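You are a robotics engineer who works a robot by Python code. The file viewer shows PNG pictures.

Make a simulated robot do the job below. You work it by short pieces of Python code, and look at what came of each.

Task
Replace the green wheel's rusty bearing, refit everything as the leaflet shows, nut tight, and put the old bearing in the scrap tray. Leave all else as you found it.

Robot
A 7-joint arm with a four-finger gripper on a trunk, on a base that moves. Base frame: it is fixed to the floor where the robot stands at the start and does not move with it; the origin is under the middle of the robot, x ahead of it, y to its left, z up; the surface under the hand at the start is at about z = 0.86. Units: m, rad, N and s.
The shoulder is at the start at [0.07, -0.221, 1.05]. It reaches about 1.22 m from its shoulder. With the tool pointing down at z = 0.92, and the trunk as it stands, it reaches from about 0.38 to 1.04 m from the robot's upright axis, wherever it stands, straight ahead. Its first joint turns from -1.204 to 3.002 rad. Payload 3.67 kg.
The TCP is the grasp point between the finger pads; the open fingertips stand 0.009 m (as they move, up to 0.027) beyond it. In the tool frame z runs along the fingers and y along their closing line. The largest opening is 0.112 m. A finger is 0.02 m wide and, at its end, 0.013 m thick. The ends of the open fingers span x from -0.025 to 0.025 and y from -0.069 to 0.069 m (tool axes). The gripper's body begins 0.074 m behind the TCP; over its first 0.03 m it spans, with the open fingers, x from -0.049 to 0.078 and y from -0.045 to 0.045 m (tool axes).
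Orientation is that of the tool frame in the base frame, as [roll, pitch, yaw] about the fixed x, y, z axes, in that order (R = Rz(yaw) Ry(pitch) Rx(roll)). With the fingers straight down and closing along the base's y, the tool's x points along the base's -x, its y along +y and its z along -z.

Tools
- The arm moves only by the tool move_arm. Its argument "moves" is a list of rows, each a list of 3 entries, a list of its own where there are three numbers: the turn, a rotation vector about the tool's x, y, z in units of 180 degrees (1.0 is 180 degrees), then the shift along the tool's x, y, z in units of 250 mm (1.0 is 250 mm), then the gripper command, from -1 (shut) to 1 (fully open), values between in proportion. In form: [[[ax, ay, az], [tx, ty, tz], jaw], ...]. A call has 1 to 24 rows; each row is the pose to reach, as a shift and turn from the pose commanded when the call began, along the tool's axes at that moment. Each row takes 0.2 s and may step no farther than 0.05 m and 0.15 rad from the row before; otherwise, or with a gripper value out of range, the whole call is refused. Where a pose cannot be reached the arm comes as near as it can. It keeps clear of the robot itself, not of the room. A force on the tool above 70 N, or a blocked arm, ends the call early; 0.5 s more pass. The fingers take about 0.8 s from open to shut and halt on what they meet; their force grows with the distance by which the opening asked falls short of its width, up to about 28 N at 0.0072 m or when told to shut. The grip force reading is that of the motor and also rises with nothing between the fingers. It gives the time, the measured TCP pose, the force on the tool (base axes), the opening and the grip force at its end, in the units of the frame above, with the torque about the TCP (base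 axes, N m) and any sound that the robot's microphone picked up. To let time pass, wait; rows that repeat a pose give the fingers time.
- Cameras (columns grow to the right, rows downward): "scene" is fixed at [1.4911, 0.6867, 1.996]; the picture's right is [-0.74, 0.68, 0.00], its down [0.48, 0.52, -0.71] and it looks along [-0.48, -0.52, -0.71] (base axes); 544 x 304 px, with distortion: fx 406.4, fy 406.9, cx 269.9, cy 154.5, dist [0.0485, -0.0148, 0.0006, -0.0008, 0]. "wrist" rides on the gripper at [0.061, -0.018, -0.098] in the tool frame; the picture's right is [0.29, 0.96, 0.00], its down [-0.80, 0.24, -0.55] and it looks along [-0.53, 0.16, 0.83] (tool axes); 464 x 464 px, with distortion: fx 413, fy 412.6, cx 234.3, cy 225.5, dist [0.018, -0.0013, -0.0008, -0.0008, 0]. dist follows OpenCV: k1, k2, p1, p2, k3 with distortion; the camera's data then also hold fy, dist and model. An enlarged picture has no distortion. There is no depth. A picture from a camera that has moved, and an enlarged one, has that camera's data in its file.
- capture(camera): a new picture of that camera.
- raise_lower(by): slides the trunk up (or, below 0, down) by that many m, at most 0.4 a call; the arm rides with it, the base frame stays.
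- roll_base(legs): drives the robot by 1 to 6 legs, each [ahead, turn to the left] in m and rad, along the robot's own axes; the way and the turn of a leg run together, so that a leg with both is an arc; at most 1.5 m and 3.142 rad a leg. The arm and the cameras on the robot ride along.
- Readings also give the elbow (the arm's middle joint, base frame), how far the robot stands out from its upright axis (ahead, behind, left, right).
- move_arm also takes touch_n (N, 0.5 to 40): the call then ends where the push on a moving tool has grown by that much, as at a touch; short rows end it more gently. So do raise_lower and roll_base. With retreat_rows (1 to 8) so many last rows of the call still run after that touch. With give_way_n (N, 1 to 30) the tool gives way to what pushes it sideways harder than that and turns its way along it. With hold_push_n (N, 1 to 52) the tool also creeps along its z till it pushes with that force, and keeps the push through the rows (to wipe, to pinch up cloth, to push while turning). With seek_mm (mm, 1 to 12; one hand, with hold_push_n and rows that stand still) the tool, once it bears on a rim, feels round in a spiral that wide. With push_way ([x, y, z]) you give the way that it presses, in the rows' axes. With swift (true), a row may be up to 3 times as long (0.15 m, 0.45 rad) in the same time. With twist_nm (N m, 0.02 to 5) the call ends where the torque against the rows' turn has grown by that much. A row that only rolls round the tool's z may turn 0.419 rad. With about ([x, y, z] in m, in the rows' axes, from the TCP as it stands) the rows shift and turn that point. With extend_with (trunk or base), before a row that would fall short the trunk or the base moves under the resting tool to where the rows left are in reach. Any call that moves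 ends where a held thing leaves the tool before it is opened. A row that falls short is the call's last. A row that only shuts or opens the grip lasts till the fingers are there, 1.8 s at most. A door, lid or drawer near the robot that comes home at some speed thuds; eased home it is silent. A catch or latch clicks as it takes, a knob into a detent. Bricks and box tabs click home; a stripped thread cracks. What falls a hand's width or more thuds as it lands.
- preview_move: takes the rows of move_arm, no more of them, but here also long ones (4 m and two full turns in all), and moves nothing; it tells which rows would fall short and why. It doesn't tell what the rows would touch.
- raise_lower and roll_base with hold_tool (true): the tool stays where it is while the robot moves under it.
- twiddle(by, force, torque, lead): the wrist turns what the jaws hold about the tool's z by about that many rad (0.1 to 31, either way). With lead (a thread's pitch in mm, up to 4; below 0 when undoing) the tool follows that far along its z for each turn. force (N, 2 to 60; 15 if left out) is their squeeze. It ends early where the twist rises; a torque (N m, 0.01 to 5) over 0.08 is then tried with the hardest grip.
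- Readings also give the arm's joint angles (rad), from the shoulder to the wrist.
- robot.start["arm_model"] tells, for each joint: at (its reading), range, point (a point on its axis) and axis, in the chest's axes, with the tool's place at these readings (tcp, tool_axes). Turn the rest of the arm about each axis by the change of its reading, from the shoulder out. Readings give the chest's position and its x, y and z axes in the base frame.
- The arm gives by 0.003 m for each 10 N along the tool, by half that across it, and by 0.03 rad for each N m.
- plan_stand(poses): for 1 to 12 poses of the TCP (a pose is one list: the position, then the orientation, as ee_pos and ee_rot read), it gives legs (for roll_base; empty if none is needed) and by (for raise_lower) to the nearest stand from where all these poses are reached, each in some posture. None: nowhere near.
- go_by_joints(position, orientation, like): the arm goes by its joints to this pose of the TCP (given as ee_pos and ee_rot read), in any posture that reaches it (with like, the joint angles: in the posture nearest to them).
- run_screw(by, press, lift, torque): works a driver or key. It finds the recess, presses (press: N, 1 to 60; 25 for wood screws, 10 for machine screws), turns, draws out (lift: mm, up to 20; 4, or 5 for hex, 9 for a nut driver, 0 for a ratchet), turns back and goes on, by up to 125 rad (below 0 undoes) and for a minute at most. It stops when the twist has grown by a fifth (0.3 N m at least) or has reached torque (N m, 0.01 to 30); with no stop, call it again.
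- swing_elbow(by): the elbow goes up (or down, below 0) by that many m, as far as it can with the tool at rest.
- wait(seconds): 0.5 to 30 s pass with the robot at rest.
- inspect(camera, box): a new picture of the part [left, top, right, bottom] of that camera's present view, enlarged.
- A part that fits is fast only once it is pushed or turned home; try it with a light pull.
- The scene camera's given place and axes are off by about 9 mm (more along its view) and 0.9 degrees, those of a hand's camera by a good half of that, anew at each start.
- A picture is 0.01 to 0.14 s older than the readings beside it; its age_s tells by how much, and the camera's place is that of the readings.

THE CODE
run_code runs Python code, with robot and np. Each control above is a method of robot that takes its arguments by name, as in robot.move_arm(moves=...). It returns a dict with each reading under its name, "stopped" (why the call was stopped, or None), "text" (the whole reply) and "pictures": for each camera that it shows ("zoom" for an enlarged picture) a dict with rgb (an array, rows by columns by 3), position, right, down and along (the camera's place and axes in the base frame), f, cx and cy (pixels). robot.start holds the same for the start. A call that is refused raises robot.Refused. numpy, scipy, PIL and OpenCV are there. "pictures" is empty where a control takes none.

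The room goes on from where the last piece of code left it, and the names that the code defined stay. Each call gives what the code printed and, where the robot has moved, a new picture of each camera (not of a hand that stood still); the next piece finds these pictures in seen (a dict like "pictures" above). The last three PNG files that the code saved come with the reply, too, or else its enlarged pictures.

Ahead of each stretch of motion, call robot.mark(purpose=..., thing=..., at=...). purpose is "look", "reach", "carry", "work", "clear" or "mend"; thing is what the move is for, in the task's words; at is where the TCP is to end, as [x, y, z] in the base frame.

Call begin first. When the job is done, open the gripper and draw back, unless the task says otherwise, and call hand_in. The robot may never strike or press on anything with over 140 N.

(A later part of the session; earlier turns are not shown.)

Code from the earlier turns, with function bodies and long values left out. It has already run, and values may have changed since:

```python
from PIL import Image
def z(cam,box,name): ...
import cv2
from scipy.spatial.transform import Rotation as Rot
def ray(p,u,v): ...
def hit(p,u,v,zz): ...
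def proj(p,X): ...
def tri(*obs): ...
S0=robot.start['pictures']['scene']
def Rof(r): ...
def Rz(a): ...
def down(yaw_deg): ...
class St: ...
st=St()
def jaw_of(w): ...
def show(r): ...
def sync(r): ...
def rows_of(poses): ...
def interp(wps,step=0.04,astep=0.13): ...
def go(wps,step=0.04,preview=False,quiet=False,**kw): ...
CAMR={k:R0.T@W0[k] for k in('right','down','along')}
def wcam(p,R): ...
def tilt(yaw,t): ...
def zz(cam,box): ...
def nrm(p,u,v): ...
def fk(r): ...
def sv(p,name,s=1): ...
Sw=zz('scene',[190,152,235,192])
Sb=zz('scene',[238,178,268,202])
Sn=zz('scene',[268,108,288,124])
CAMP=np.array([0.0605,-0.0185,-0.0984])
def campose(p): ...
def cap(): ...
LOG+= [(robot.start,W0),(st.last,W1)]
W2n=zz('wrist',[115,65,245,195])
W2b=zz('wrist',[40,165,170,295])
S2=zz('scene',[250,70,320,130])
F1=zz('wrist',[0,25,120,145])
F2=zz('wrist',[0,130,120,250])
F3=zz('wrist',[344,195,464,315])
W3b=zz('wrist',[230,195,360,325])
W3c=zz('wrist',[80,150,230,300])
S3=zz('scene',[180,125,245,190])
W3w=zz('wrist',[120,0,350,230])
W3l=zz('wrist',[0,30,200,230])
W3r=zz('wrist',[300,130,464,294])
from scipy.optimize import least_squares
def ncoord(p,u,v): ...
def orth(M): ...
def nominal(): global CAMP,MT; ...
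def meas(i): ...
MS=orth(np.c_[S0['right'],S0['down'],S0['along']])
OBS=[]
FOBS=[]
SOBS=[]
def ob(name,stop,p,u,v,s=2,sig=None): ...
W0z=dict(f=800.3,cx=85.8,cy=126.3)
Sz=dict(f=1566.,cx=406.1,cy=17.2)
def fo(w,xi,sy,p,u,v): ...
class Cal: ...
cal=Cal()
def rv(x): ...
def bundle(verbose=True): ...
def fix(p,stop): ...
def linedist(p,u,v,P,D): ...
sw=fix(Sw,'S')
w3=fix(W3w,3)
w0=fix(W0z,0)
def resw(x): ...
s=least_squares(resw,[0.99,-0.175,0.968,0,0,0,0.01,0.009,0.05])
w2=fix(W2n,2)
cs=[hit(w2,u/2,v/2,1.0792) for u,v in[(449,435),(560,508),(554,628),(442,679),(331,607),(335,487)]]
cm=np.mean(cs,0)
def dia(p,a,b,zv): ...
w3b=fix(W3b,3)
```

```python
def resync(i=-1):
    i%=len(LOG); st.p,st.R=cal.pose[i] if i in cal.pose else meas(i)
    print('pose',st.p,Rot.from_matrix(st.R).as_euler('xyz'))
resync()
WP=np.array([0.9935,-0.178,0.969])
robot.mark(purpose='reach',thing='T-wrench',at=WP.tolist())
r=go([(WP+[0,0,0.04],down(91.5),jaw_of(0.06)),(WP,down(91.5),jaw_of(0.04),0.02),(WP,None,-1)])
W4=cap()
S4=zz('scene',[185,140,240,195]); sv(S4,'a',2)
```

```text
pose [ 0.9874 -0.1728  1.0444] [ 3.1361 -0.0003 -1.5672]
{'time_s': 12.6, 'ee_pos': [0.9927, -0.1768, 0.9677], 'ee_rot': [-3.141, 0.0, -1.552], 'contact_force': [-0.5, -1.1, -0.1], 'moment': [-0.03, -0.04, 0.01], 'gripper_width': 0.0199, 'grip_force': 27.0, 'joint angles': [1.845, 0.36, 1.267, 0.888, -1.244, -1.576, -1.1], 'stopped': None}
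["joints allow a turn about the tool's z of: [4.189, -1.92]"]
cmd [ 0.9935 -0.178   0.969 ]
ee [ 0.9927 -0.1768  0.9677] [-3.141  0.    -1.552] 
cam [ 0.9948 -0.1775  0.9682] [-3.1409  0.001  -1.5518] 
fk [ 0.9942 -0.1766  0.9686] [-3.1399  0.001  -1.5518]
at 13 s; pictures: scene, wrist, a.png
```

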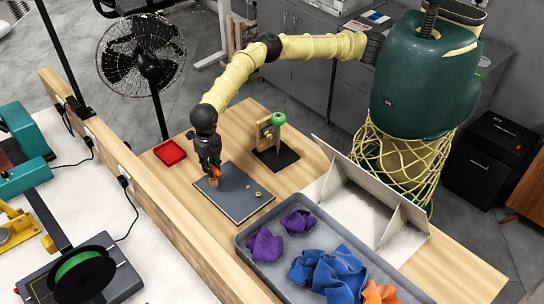

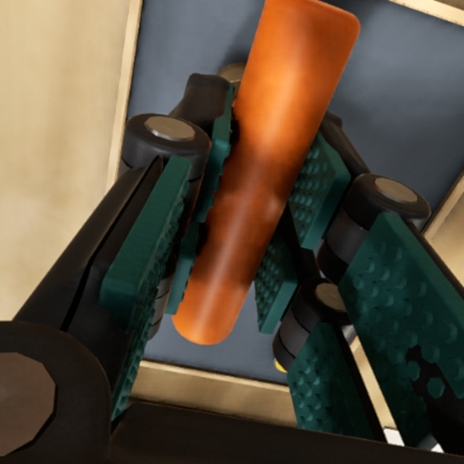

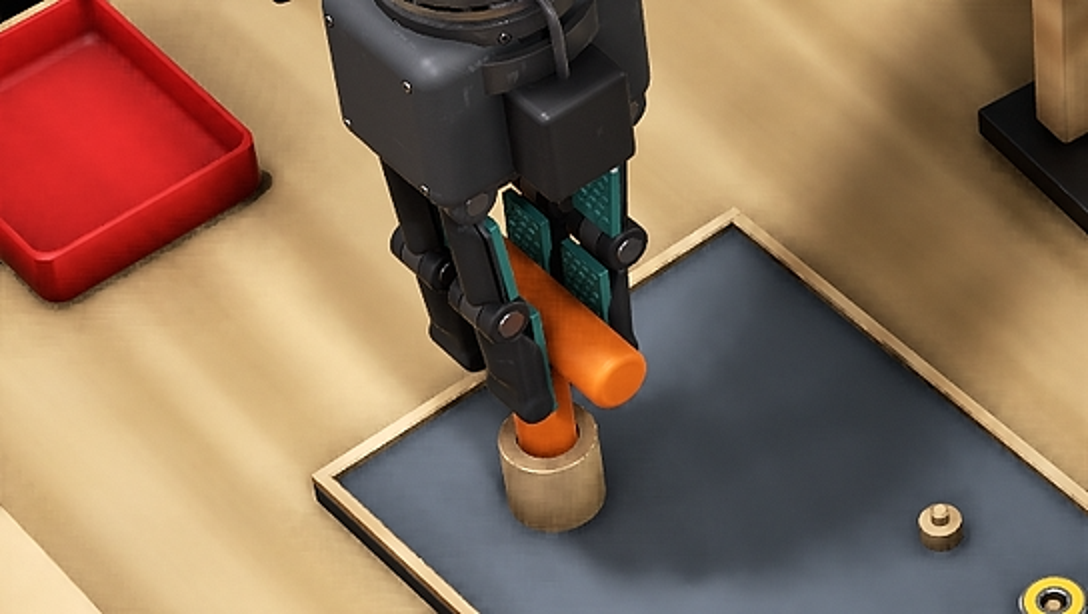

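```python
WGRIP=meas(len(LOG)-1); WCMD=(st.p.copy(),st.R.copy())
AX=np.array([0.7178,-0.1299])
robot.mark(purpose='carry',thing='T-wrench',at=[AX[0],AX[1],1.187])
r=go([(WP+[0,0,0.045],None,None,0.015),([0.96,-0.172,1.10],down(86),None),([0.88,-0.158,1.18],down(75),None),([0.78,-0.14,1.21],down(62),None),([AX[0],AX[1],1.195],down(55.7),None,0.025)])
W5=cap()
S5=zz('scene',[255,70,305,125]); sv(S5,'a',2)
S5b=zz('scene',[265,98,291,124]); sv(S5b,'b',2)
W5z=zz('wrist',[150,0,330,180]); sv(W5z,'c',2)
```

```text
{'time_s': 16.2, 'ee_pos': [0.7164, -0.1279, 1.1936], 'ee_rot': [3.141, 0.001, -2.175], 'contact_force': [0.1, -0.3, 0.1], 'moment': [-0.01, 0.0, -0.03], 'gripper_width': 0.0199, 'grip_force': 27.8, 'joint angles': [2.264, 0.618, 1.312, 1.607, -1.012, -1.714, -0.01], 'stopped': None}
["joints allow a turn about the tool's z of: [4.014, -3.142]"]
cmd [ 0.7178 -0.1299  1.195 ]
ee [ 0.7164 -0.1279  1.1936] [ 3.141  0.001 -2.175] 
cam [ 0.7169 -0.127   1.194 ] [-3.1415  0.0009 -2.175 ] 
fk [ 0.7161 -0.127   1.1928] [-3.1401 -0.0003 -2.1763]
at 16 s; pictures: scene, wrist, a.png, b.png, c.png
```

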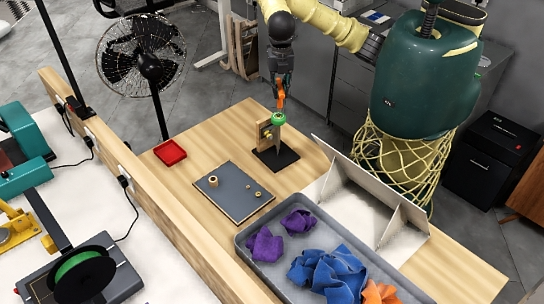

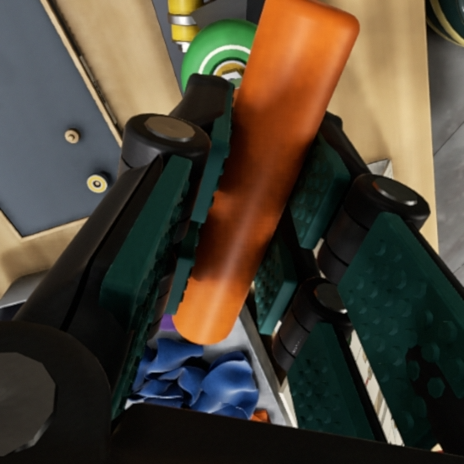

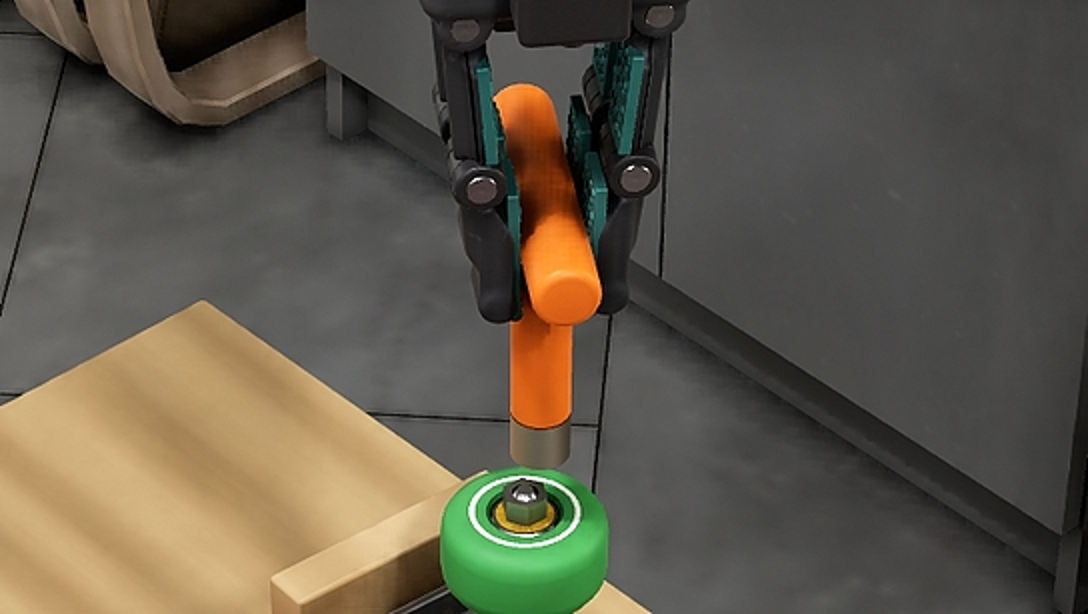

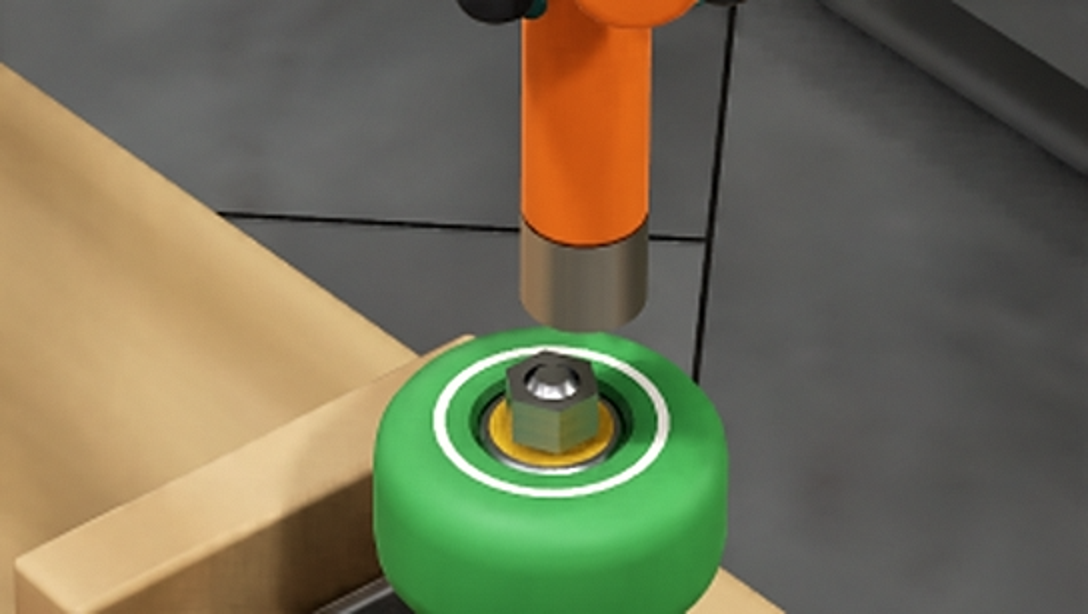

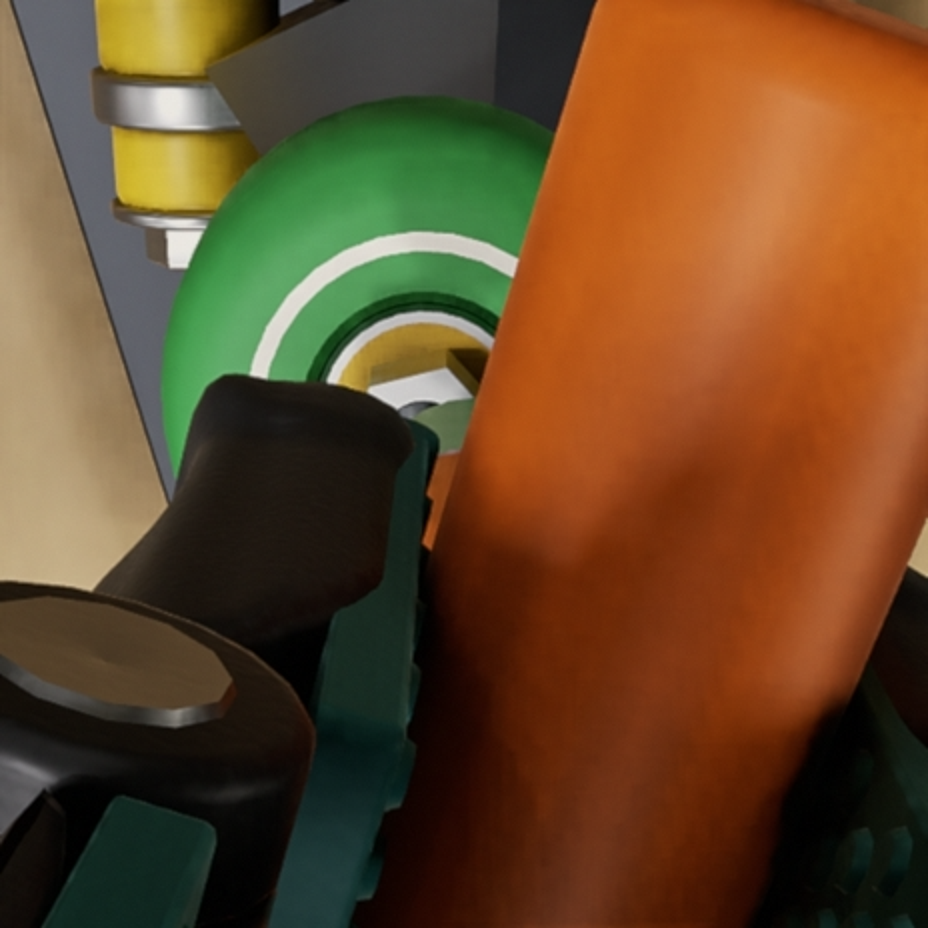

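```python
W5b=zz('wrist',[40,110,140,210]); sv(W5b,'a',2)
Sh=zz('scene',[202,171,224,191]); sv(Sh,'b',2)
i5=len(LOG)-1
s5=fix(S5b,'S');w5=fix(W5z,i5)
def circ_res(p,pts,C,r,s=2):
    return [np.linalg.norm(hit(p,u/s,v/s,C[2])-C)-r for u,v in pts]
def f(x):
    C=x[:3];r=x[3];h=x[4]
    return np.array(circ_res(s5,[(520,292),(535,320),(583,333),(630,321),(647,293)],C,r)+circ_res(s5,[(521,210),(540,235),(584,246),(628,236),(649,210)],C+[0,0,h],r)+circ_res(w5,[(413,419),(435,405),(470,399)],C,r)+circ_res(w5,[(440,455),(457,452)],C+[0,0,h],r))*1000
s=least_squares(f,[0.716,-0.127,1.096,0.0095,0.016]);print(s.x,s.fun.round(2))
P,R=meas(i5);print(P,R.T@(s.x[:3]-P))
print('nut corner',hit(w5,447/2,367/2,1.0792),cs[0])
TIP=s.x[:3]
```

```text
[ 0.7132 -0.128   1.0946  0.0096  0.0165] [-0.21  0.07 -0.09  0.05 -0.02 -0.18 -0.   -0.04  0.04  0.05  0.46  0.21
 -0.48  0.25 -0.12]
[ 0.7165 -0.1273  1.1935] [0.0025 0.0023 0.0989]
nut corner [ 0.7144 -0.1368  1.0792] [ 0.7135 -0.1361  1.0792]
at 16 s; pictures: a.png, b.png
```

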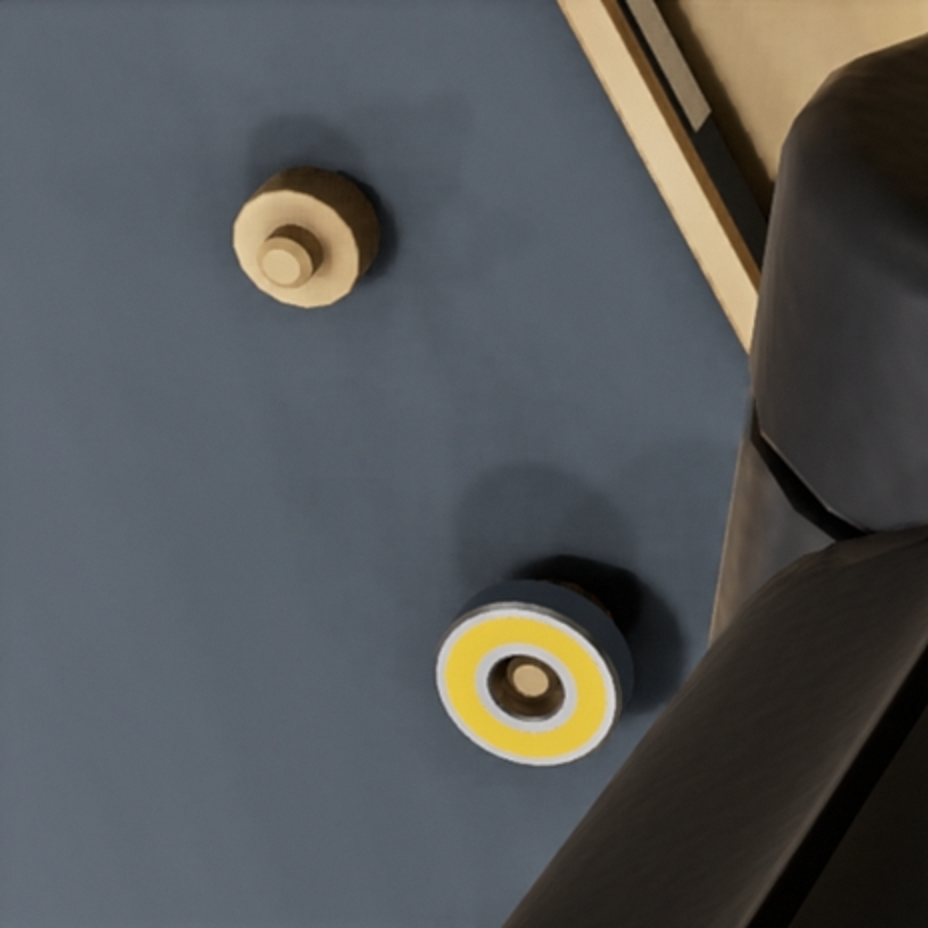

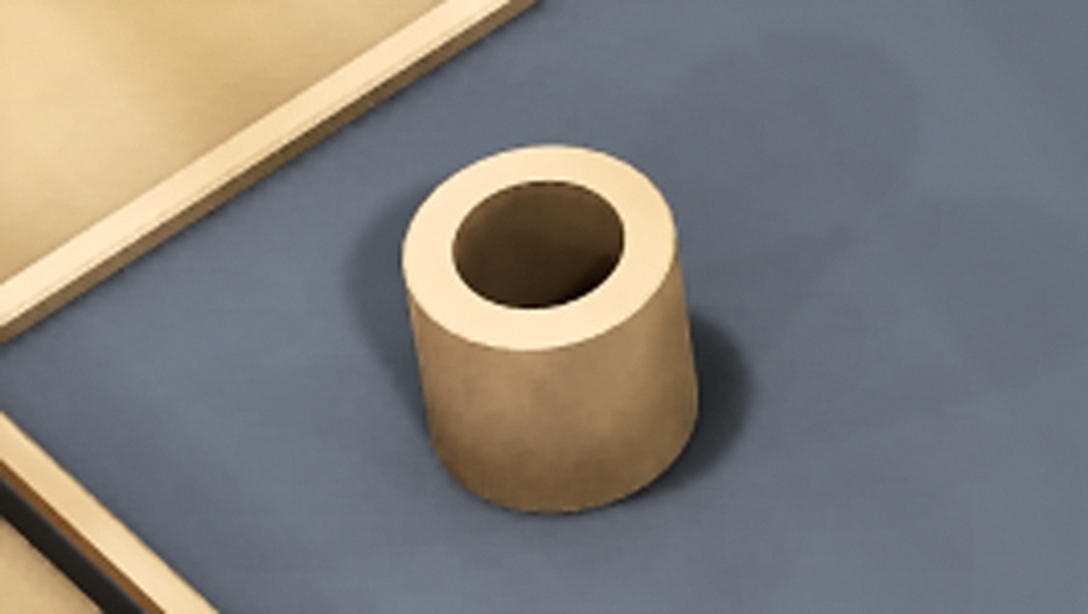

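```python
ob('nb',i5,W5b,527,687);ob('peg',i5,W5b,281,267);ob('peg2',i5,W5b,530,680)
ob('nc',i5,W5z,447,367);ob('nc',2,W2n,449,435);ob('nc','S',Sn,543,203)
bundle()
s5=fix(S5b,'S');w5=fix(W5z,i5)
s=least_squares(f,[0.716,-0.127,1.096,0.0095,0.016]);print(s.x,s.fun.round(2))
P,R=cal.pose[i5];print(P,R.T@(s.x[:3]-P))
Wb=zz('wrist',[110,0,464,354]); sv(Wb,'a',2)
Wt=zz('wrist',[205,55,265,115]); sv(Wt,'b',2)
```

```text
cost 15.872533553923333 69 
wrist [-0.0042 -0.0016  0.0033 -0.0045  0.0014  0.0066] [0.0005 0.0003 0.001  0.0021 0.0018 0.0012] 
scene [-0.0035 -0.002   0.0059 -0.0036 -0.0086 -0.001 ] 
fing [ 0.005   0.0254  0.0008  0.0001 -0.0004] {0.0901: np.float64(0.018092364016821093), 0.1121: np.float64(0.008927369161752059)}
axle [ 0.7185 -0.13    1.08  ] [0.0004 0.0004 0.001 ]
mA [0.8636 0.0175 0.8747] [0.0007 0.0007 0.0014]
mB [1.0436 0.0229 0.8743] [0.0008 0.0008 0.0014]
mC [ 1.05   -0.2357  0.876 ] [0.0009 0.0009 0.0016]
mD [ 0.8703 -0.2407  0.8745] [0.0008 0.0008 0.0015]
nb [ 0.9097 -0.026   0.8856] [0.0007 0.0006 0.0013]
nc [ 0.7141 -0.1362  1.0788] [0.0004 0.0004 0.001 ]
peg [ 0.911  -0.081   0.8833] [0.0006 0.0006 0.0012]
peg2 [ 0.9097 -0.0261  0.8837] [0.0007 0.0006 0.0013]
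ring [ 0.7182 -0.1304  1.0708] [0.0004 0.0004 0.001 ]
big []
fing res [-0.3 -0.3  0.2 -0.3  0.1  0.3  0.4 -0.2 -0.4  0.7 -0.5  0.7 -0.1 -0.4
 -0.2 -0.4 -0.2  0.6  0.  -0.4  0.3 -0.3  0.4  0.1 -0.1  0.1 -0.2  0.5
  0.1 -0.9 -1.  -0.1  0.7 -0.8  2.  -0.2 -0.4 -0. ]
[ 0.7142 -0.1276  1.0947  0.0095  0.0165] [-0.09  0.13 -0.09  0.03 -0.01 -0.07  0.04 -0.06  0.01  0.05  0.04  0.08
 -0.2   0.16 -0.02]
[ 0.7161 -0.127   1.1939] [0.0017 0.0013 0.0991]
at 16 s; pictures: a.png, b.png
```

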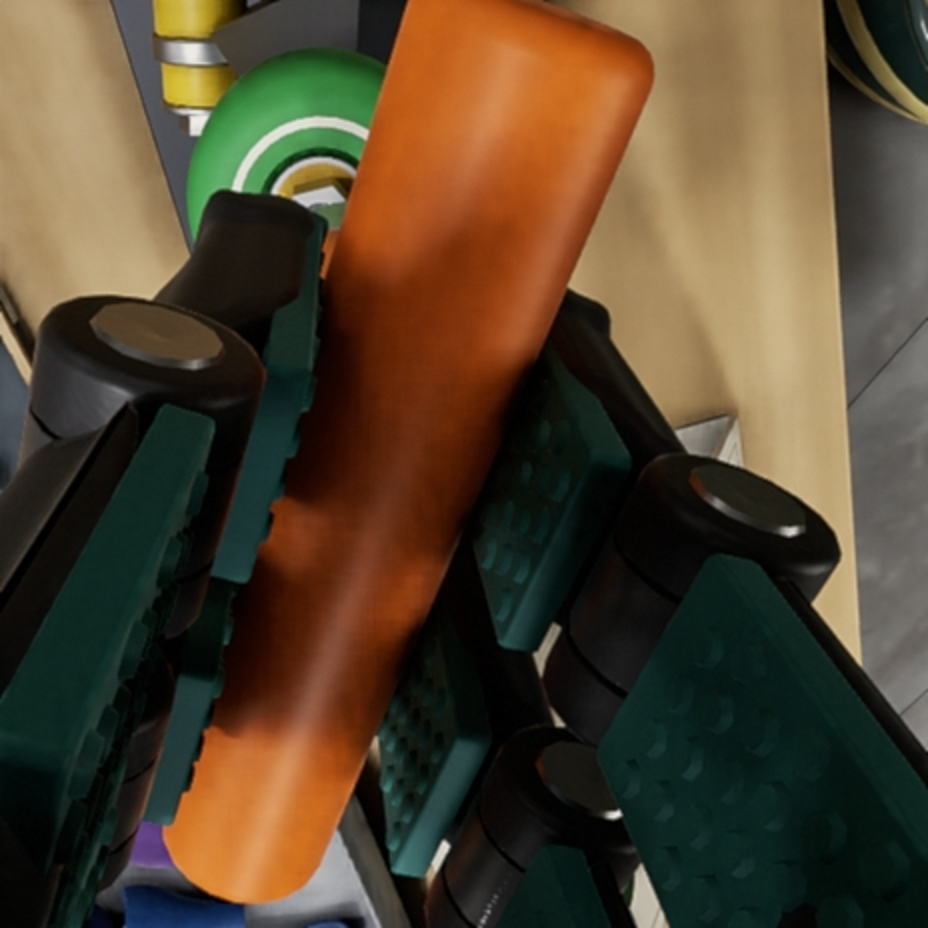

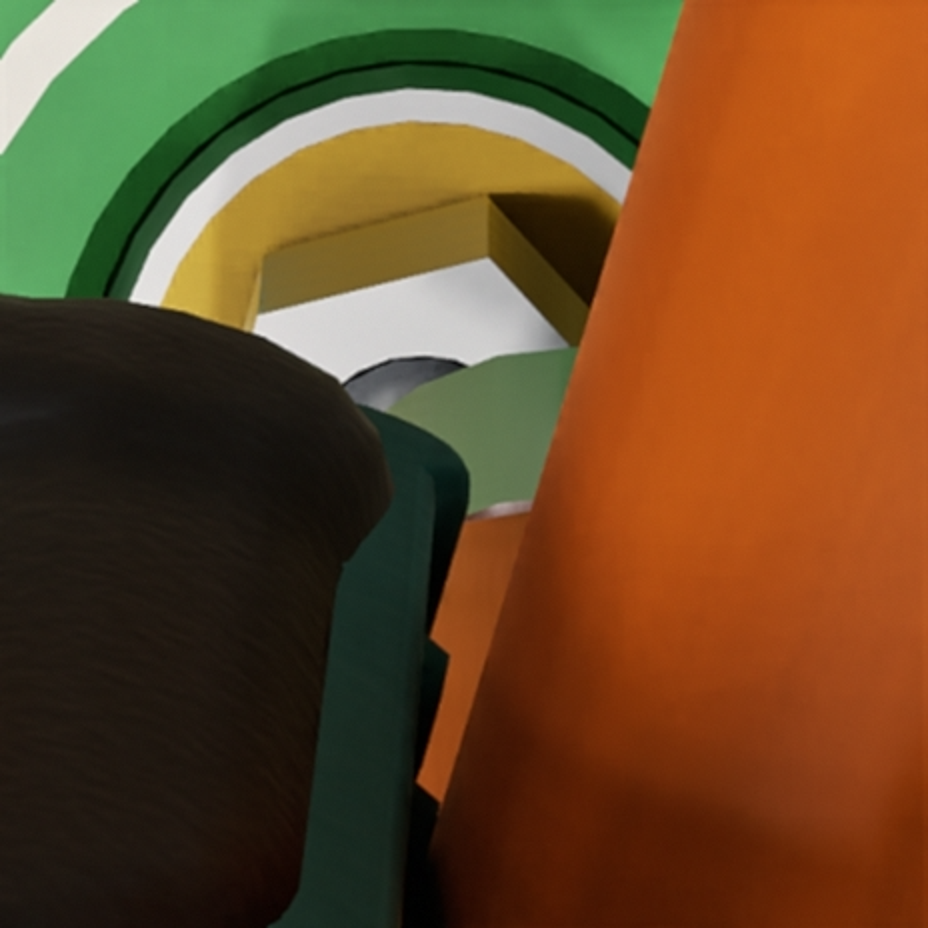

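```python
WTIP=np.array([0.0017,0.0013,0.0991])
AX=np.array([0.7184,-0.1300])
resync()
Rn=down(55.7); tp=np.r_[AX,1.0850]-Rn@WTIP
robot.mark(purpose='work',thing='nut',at=(tp-[0,0,0.012]).tolist())
r=go([(tp,Rn,None,0.008)])
S6=zz('scene',[265,98,291,124]); sv(S6,'a',2)
Wt=zz('wrist',[205,55,265,115]); sv(Wt,'b',2)
W6=cap()
```

```text
pose [ 0.7161 -0.127   1.1939] [-3.1408  0.0013 -2.1759]
{'time_s': 16.9, 'ee_pos': [0.7193, -0.1294, 1.1824], 'ee_rot': [-3.141, -0.002, -2.165], 'contact_force': [0.1, -0.7, -0.1], 'moment': [0.0, 0.0, 0.02], 'gripper_width': 0.0199, 'grip_force': 28.0, 'joint angles': [2.255, 0.621, 1.304, 1.609, -1.019, -1.703, -0.026], 'stopped': None}
["joints allow a turn about the tool's z of: [4.014, -2.967]"]
cmd [ 0.7204 -0.1293  1.1841]
ee [ 0.7193 -0.1294  1.1824] [-3.141 -0.002 -2.165] 
cam [ 0.7212 -0.1306  1.1845] [-3.1412 -0.0003 -2.1653] 
fk [ 0.7203 -0.1291  1.1833] [ 3.1412 -0.0009 -2.1661]
at 17 s; pictures: scene, wrist, a.png, b.png
```

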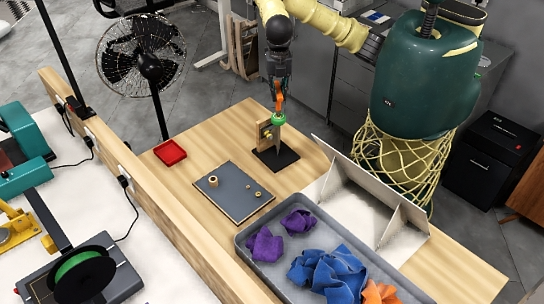

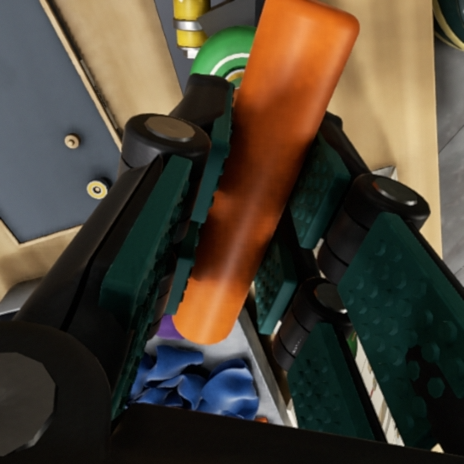

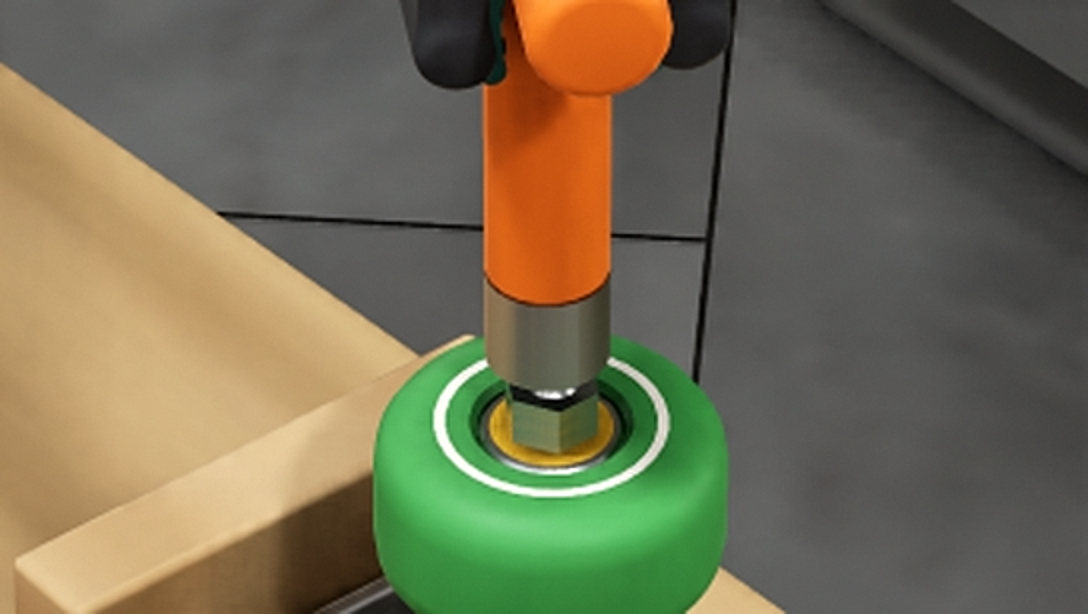

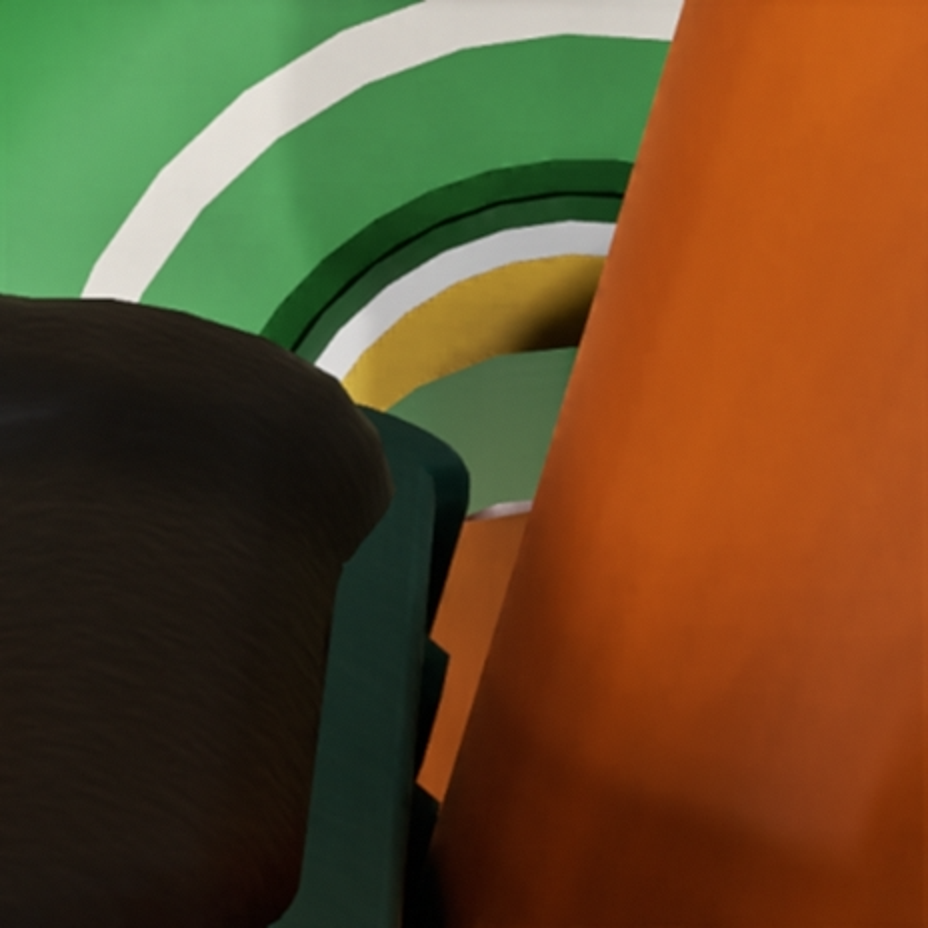

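```python
r=robot.run_screw(by=-4.0,press=10,lift=9); print(r['text']); sync(r)
S7=zz('scene',[265,98,291,124]); sv(S7,'a',2)
W7=cap()
```

```text
time_s: 91.9
ee_pos: [0.7122, -0.1298, 1.187]
ee_rot: [-3.101, -0.007, 0.17]
contact_force: [-0.3, -0.7, -1.5]
moment: [-0.04, 0.0, 0.03]
gripper_width: 0.0199
grip_force: 28.1
joint angles: [2.487, 0.555, 0.97, 1.627, -0.803, -1.504, -2.496]
elbow: [0.3648, -0.4687, 1.3995]
trunk travel left (down, up): [-0.498, 0.342]
robot x, y, heading: [0.0004, 0.0, 0.002]
stands out: [0.797, 0.28, 0.3, 0.568]
chest position: [-0.0001, -0.0005, 1.0504]
chest axes: [[1.0, 0.0, -0.0001], [0.0, 1.0, 0.0003], [0.0001, -0.0003, 1.0]]
turned: -1.065
ee [ 0.7122 -0.1298  1.187 ] [-3.101 -0.007  0.17 ] 
cam [ 0.7154 -0.1286  1.1875] [-3.1003 -0.0069  0.169 ] 
fk [ 0.713  -0.1284  1.1866] [-3.101  -0.0066  0.1712]
at 92 s; pictures: scene, wrist, a.png
```

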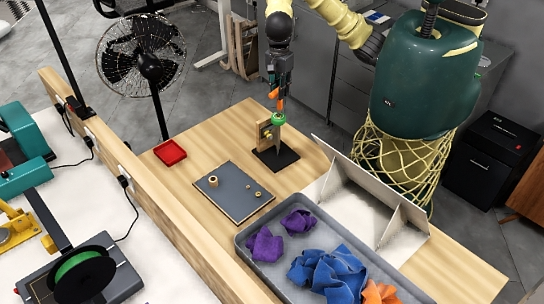

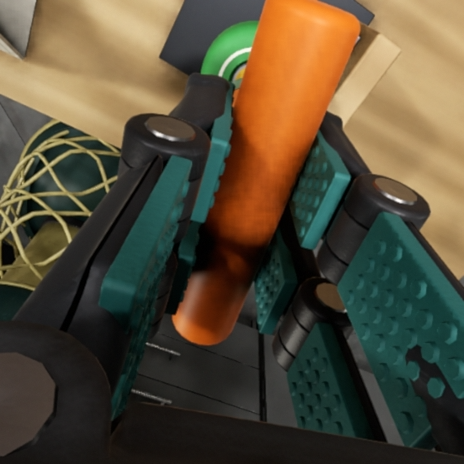

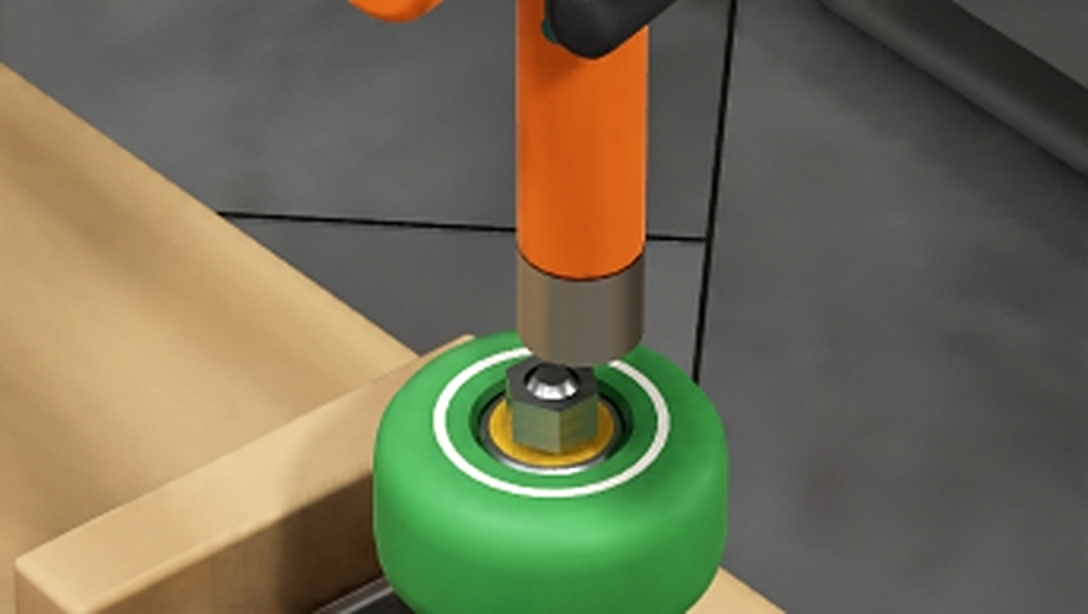

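```python
print(r['stopped'],{k:v for k,v in r.items() if k not in('text','pictures')})
Sn2=zz('scene',[268,108,288,124])
a=np.hstack([Sn['rgb'][90:200,220:340],Sn2['rgb'][90:200,220:340]])
d=np.abs(Sn['rgb'][90:200,220:340].astype(int)-Sn2['rgb'][90:200,220:340]).clip(0,80)*3
Image.fromarray(np.hstack([a,d.astype(np.uint8)])).resize((1800,550),Image.BICUBIC).save('a.png')
Wt7=zz('wrist',[205,55,265,115]); sv(Wt7,'b',2)
Wt7b=zz('wrist',[170,0,290,120]); sv(Wt7b,'c',2)
```

```text
None {'stopped': None, 'time_s': 91.9, 'ee_pos': [0.7122, -0.1298, 1.187], 'ee_rot': [-3.101, -0.007, 0.17], 'contact_force': [-0.3, -0.7, -1.5], 'moment': [-0.04, 0.0, 0.03], 'gripper_width': 0.0199, 'grip_force': 28.1, 'joint angles': [2.487, 0.555, 0.97, 1.627, -0.803, -1.504, -2.496], 'elbow': [0.3648, -0.4687, 1.3995], 'trunk travel left (down, up)': [-0.498, 0.342], 'robot x, y, heading': [0.0004, 0.0, 0.002], 'stands out': [0.797, 0.28, 0.3, 0.568], 'chest position': [-0.0001, -0.0005, 1.0504], 'chest axes': [[1.0, 0.0, -0.0001], [0.0, 1.0, 0.0003], [0.0001, -0.0003, 1.0]], 'turned': -1.065}
at 92 s; pictures: a.png, b.png, c.png
```

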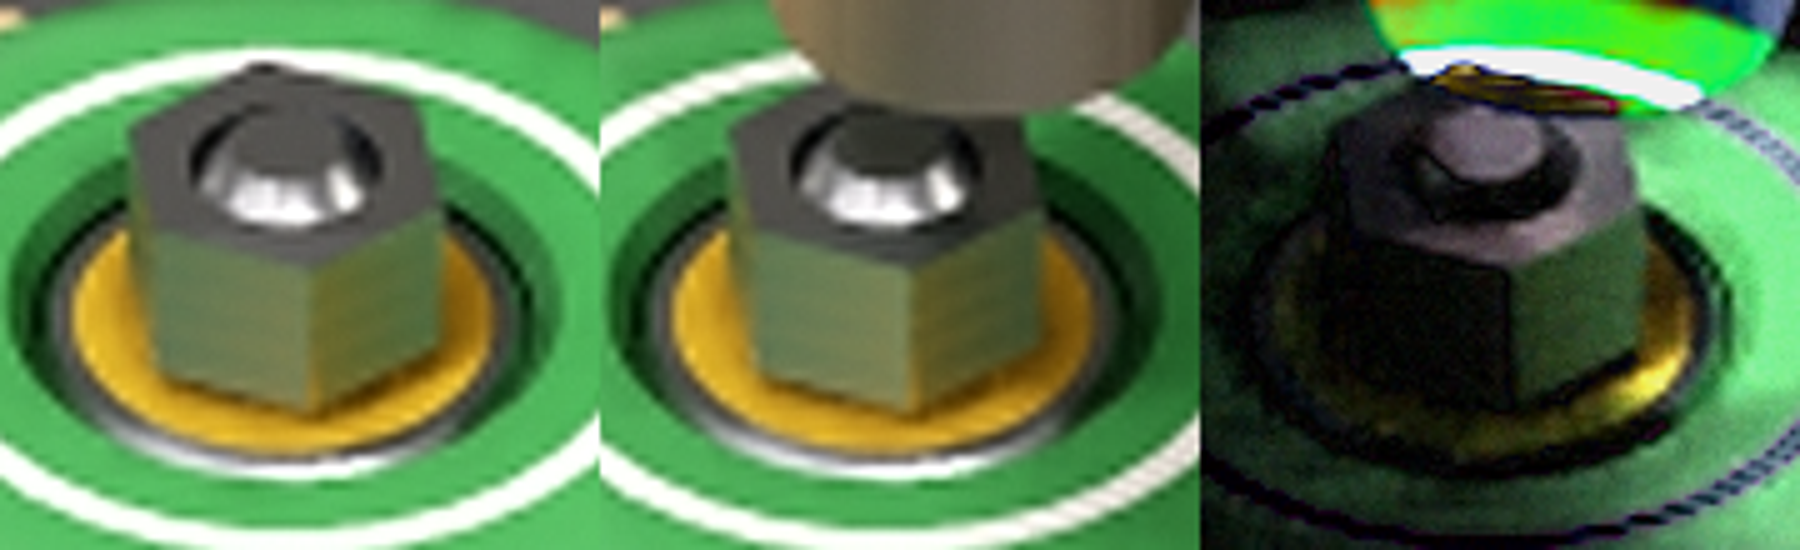

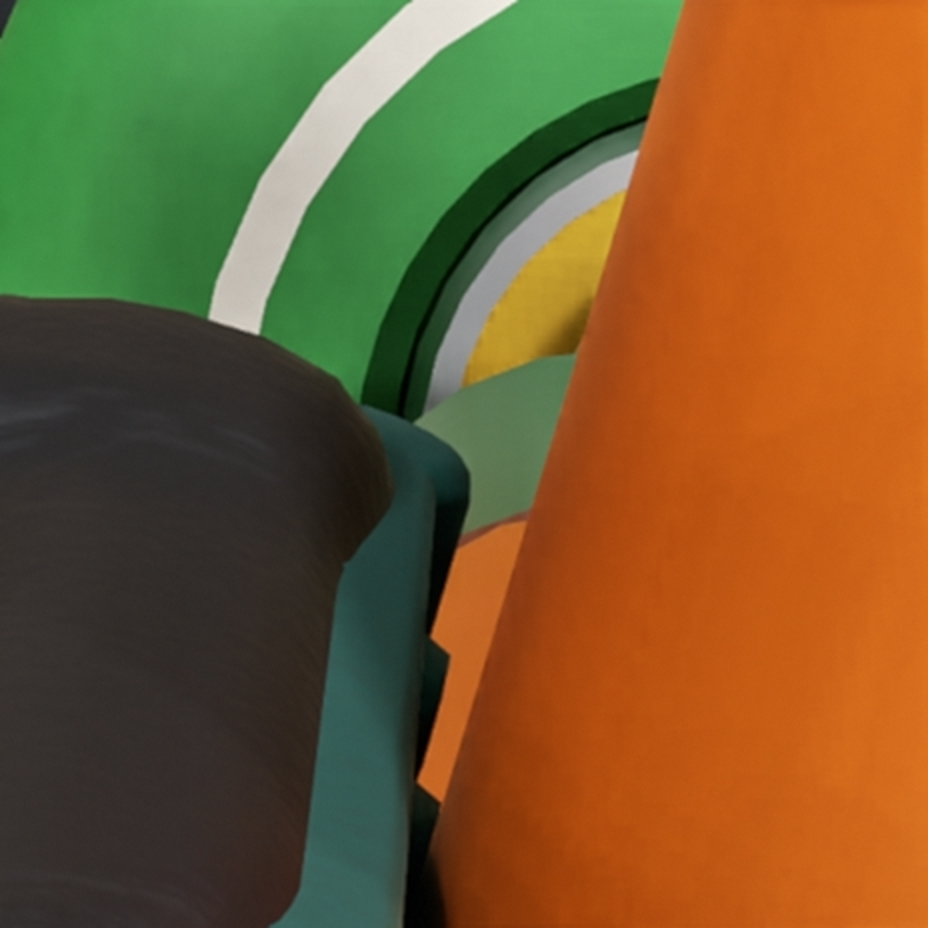

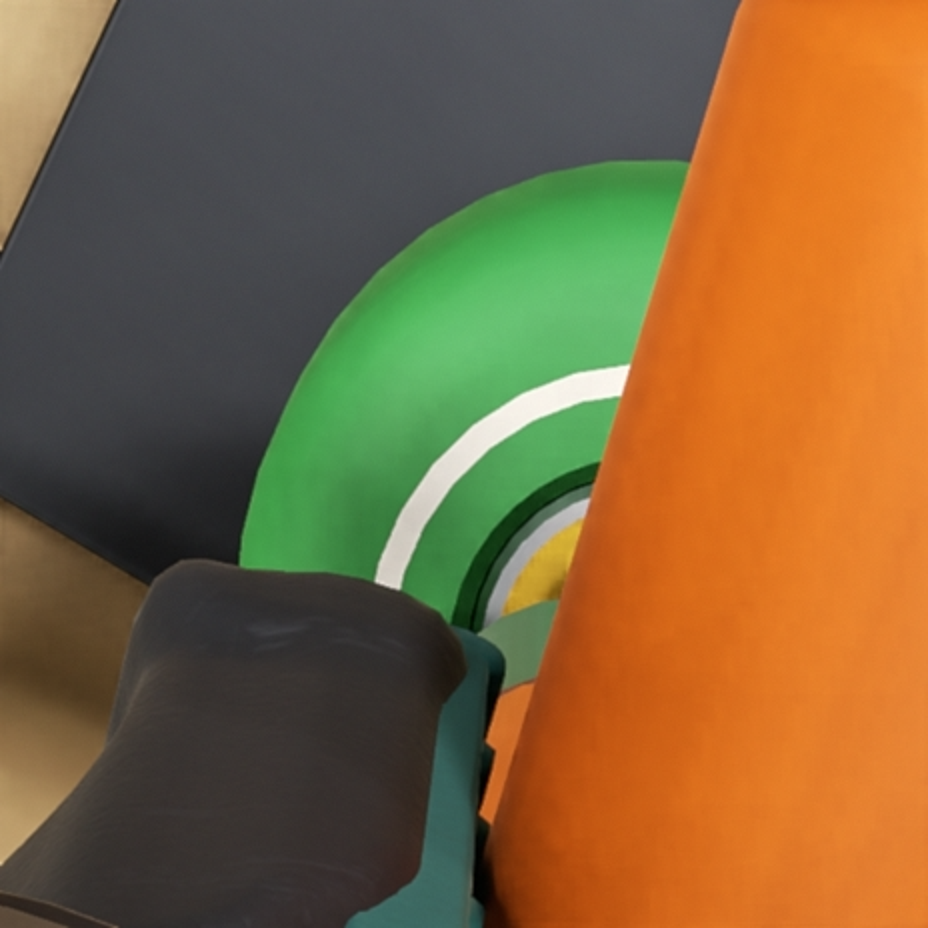

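```python
i7=len(LOG)-1
def ringpts(p,box=None):
    im=p['rgb'].astype(float); m=(im.min(2)>150)&(np.abs(im[...,0]-im[...,2])<35)
    n,lab,stt,_=cv2.connectedComponentsWithStats(m.astype(np.uint8))
    return lab,stt
def ringfit(p,stop,seed,zv,rfix=None):
    lab,stt=ringpts(p);k=lab[int(seed[1]/2),int(seed[0]/2)];assert k>0
    v,u=np.nonzero(lab==k);q=fix(p,stop)
    sel=np.random.default_rng(0).choice(len(u),min(len(u),3000),replace=False)
    X=np.array([hit(q,a+0.5,b+0.5,zv)[:2] for a,b in zip(u[sel],v[sel])])
    if rfix: s=least_squares(lambda x:np.linalg.norm(X-x,axis=1)-rfix,AX)
    else: s=least_squares(lambda x:np.linalg.norm(X-x[:2],axis=1)-x[2],np.r_[X.mean(0),0.017])
    return s.x
rg=ringfit(W2n,2,(430,228),1.0708);print(rg)
rg7=ringfit(Wt7b,i7,(402,530),1.0708,rg[2]);print(rg7)
P,R=meas(i7);P7=(P+np.r_[rg[:2]-rg7,0],R);print(P,P7[0])
s7=fix(S7,'S');w7=fix(Wt7,P7)
def f(x):
    C=x[:3];r=0.0095;D=(P7[0]-C);D=D/np.linalg.norm(D)*0.0165
    return np.array(circ_res(s7,[(516,325),(531,353),(579,367),(626,354),(643,327)],C,r)+circ_res(s7,[(518,243),(537,269),(581,280),(625,270),(645,244)],C+D,r)+circ_res(w7,[(418,420),(470,386),(520,366),(572,354)],C,r)+circ_res(w7,[(460,544),(500,523),(525,517)],C+D,r))*1000
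s=least_squares(f,[0.716,-0.127,1.09]);print(s.x,s.fun.round(2),R.T@(s.x-P7[0]))
```

```text
[ 0.7185 -0.1298  0.0171]
[ 0.7187 -0.1295]
[ 0.7135 -0.1289  1.187 ] [ 0.7133 -0.1292  1.187 ]
[ 0.7157 -0.1267  1.0894] [ 0.01 -0.13 -0.34 -0.31 -0.02 -0.11  0.19  0.2   0.28  0.06 -0.1  -0.1
 -0.12 -0.11  0.17  0.28  0.25] [0.0021 0.002  0.0977]
at 92 s; pictures: none, as the robot has not moved
```

```python
WTIP=np.array([0.0019,0.0020,0.0985])
def align(d):
    d=np.array(d,float)/np.linalg.norm(d); ax=np.cross(d,[0,0,1.]); return rv(ax/ max(np.linalg.norm(ax),1e-12)*np.arcsin(np.linalg.norm(ax)))
WA=align(WTIP-[0.0008,0,0.001])
def wpose(xy,ztip,yaw):
    R=down(yaw)@WA; return np.r_[xy,ztip]-R@WTIP,R
def run(poses,quiet=False,**kw):
    r=robot.move_arm(moves=rows_of(poses),**kw); st.last=r; st.jaw=poses[-1][2]
    if r['stopped'] or any(k in kw for k in('hold_push_n','give_way_n')): sync(r)
    else: st.p,st.R=poses[-1][0],poses[-1][1]
    if not quiet: show(r); print('cmd',poses[-1][0])
    return r
st.p,st.R=P7
robot.mark(purpose='mend',thing='nut',at=wpose(AX,1.084,25.7)[0].tolist())
pe,Re=wpose(AX,1.085,25.7)
ps=[]
for i,yw in enumerate(np.linspace(189.7,25.7,23)[1:]):
    p,R=wpose(AX,1.089-0.005*(i+1)/22,yw)
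    if i<3:
        k=(i+1)/4; R0_=Rz(np.radians(yw-189.7))@st.R; R=R0_@rv(k*Rot.from_matrix(R0_.T@R).as_rotvec()); p=st.p+(p-st.p)*k
    ps.append((p,R,-1))
r=run(ps)
W8=cap();i8=len(LOG)-1
S8=zz('scene',[265,98,291,124]); sv(S8,'a',2)
Wt8=zz('wrist',[170,0,290,120]); sv(Wt8,'b',2)
P,R=meas(i8);print('tip',P+R@WTIP)
```

```text
{'time_s': 96.8, 'ee_pos': [0.7196, -0.13, 1.1817], 'ee_rot': [-3.124, 0.015, -2.697], 'contact_force': [-0.1, -1.1, -1.8], 'moment': [0.03, 0.0, 0.02], 'gripper_width': 0.0199, 'grip_force': 28.2, 'joint angles': [2.803, 0.129, 0.321, 1.625, -0.253, -1.222, -0.093], 'stopped': None}
["joints allow a turn about the tool's z of: [1.745, -3.491]"]
cmd [ 0.7191 -0.1296  1.1825]
ee [ 0.7196 -0.13    1.1817] [-3.124  0.015 -2.697] 
cam [ 0.7203 -0.1292  1.1836] [-3.1236  0.0161 -2.6957] 
fk [ 0.7196 -0.1304  1.1819] [-3.1232  0.0138 -2.6976]
tip [ 0.7194 -0.1299  1.0839]
at 97 s; pictures: scene, wrist, a.png, b.png
```

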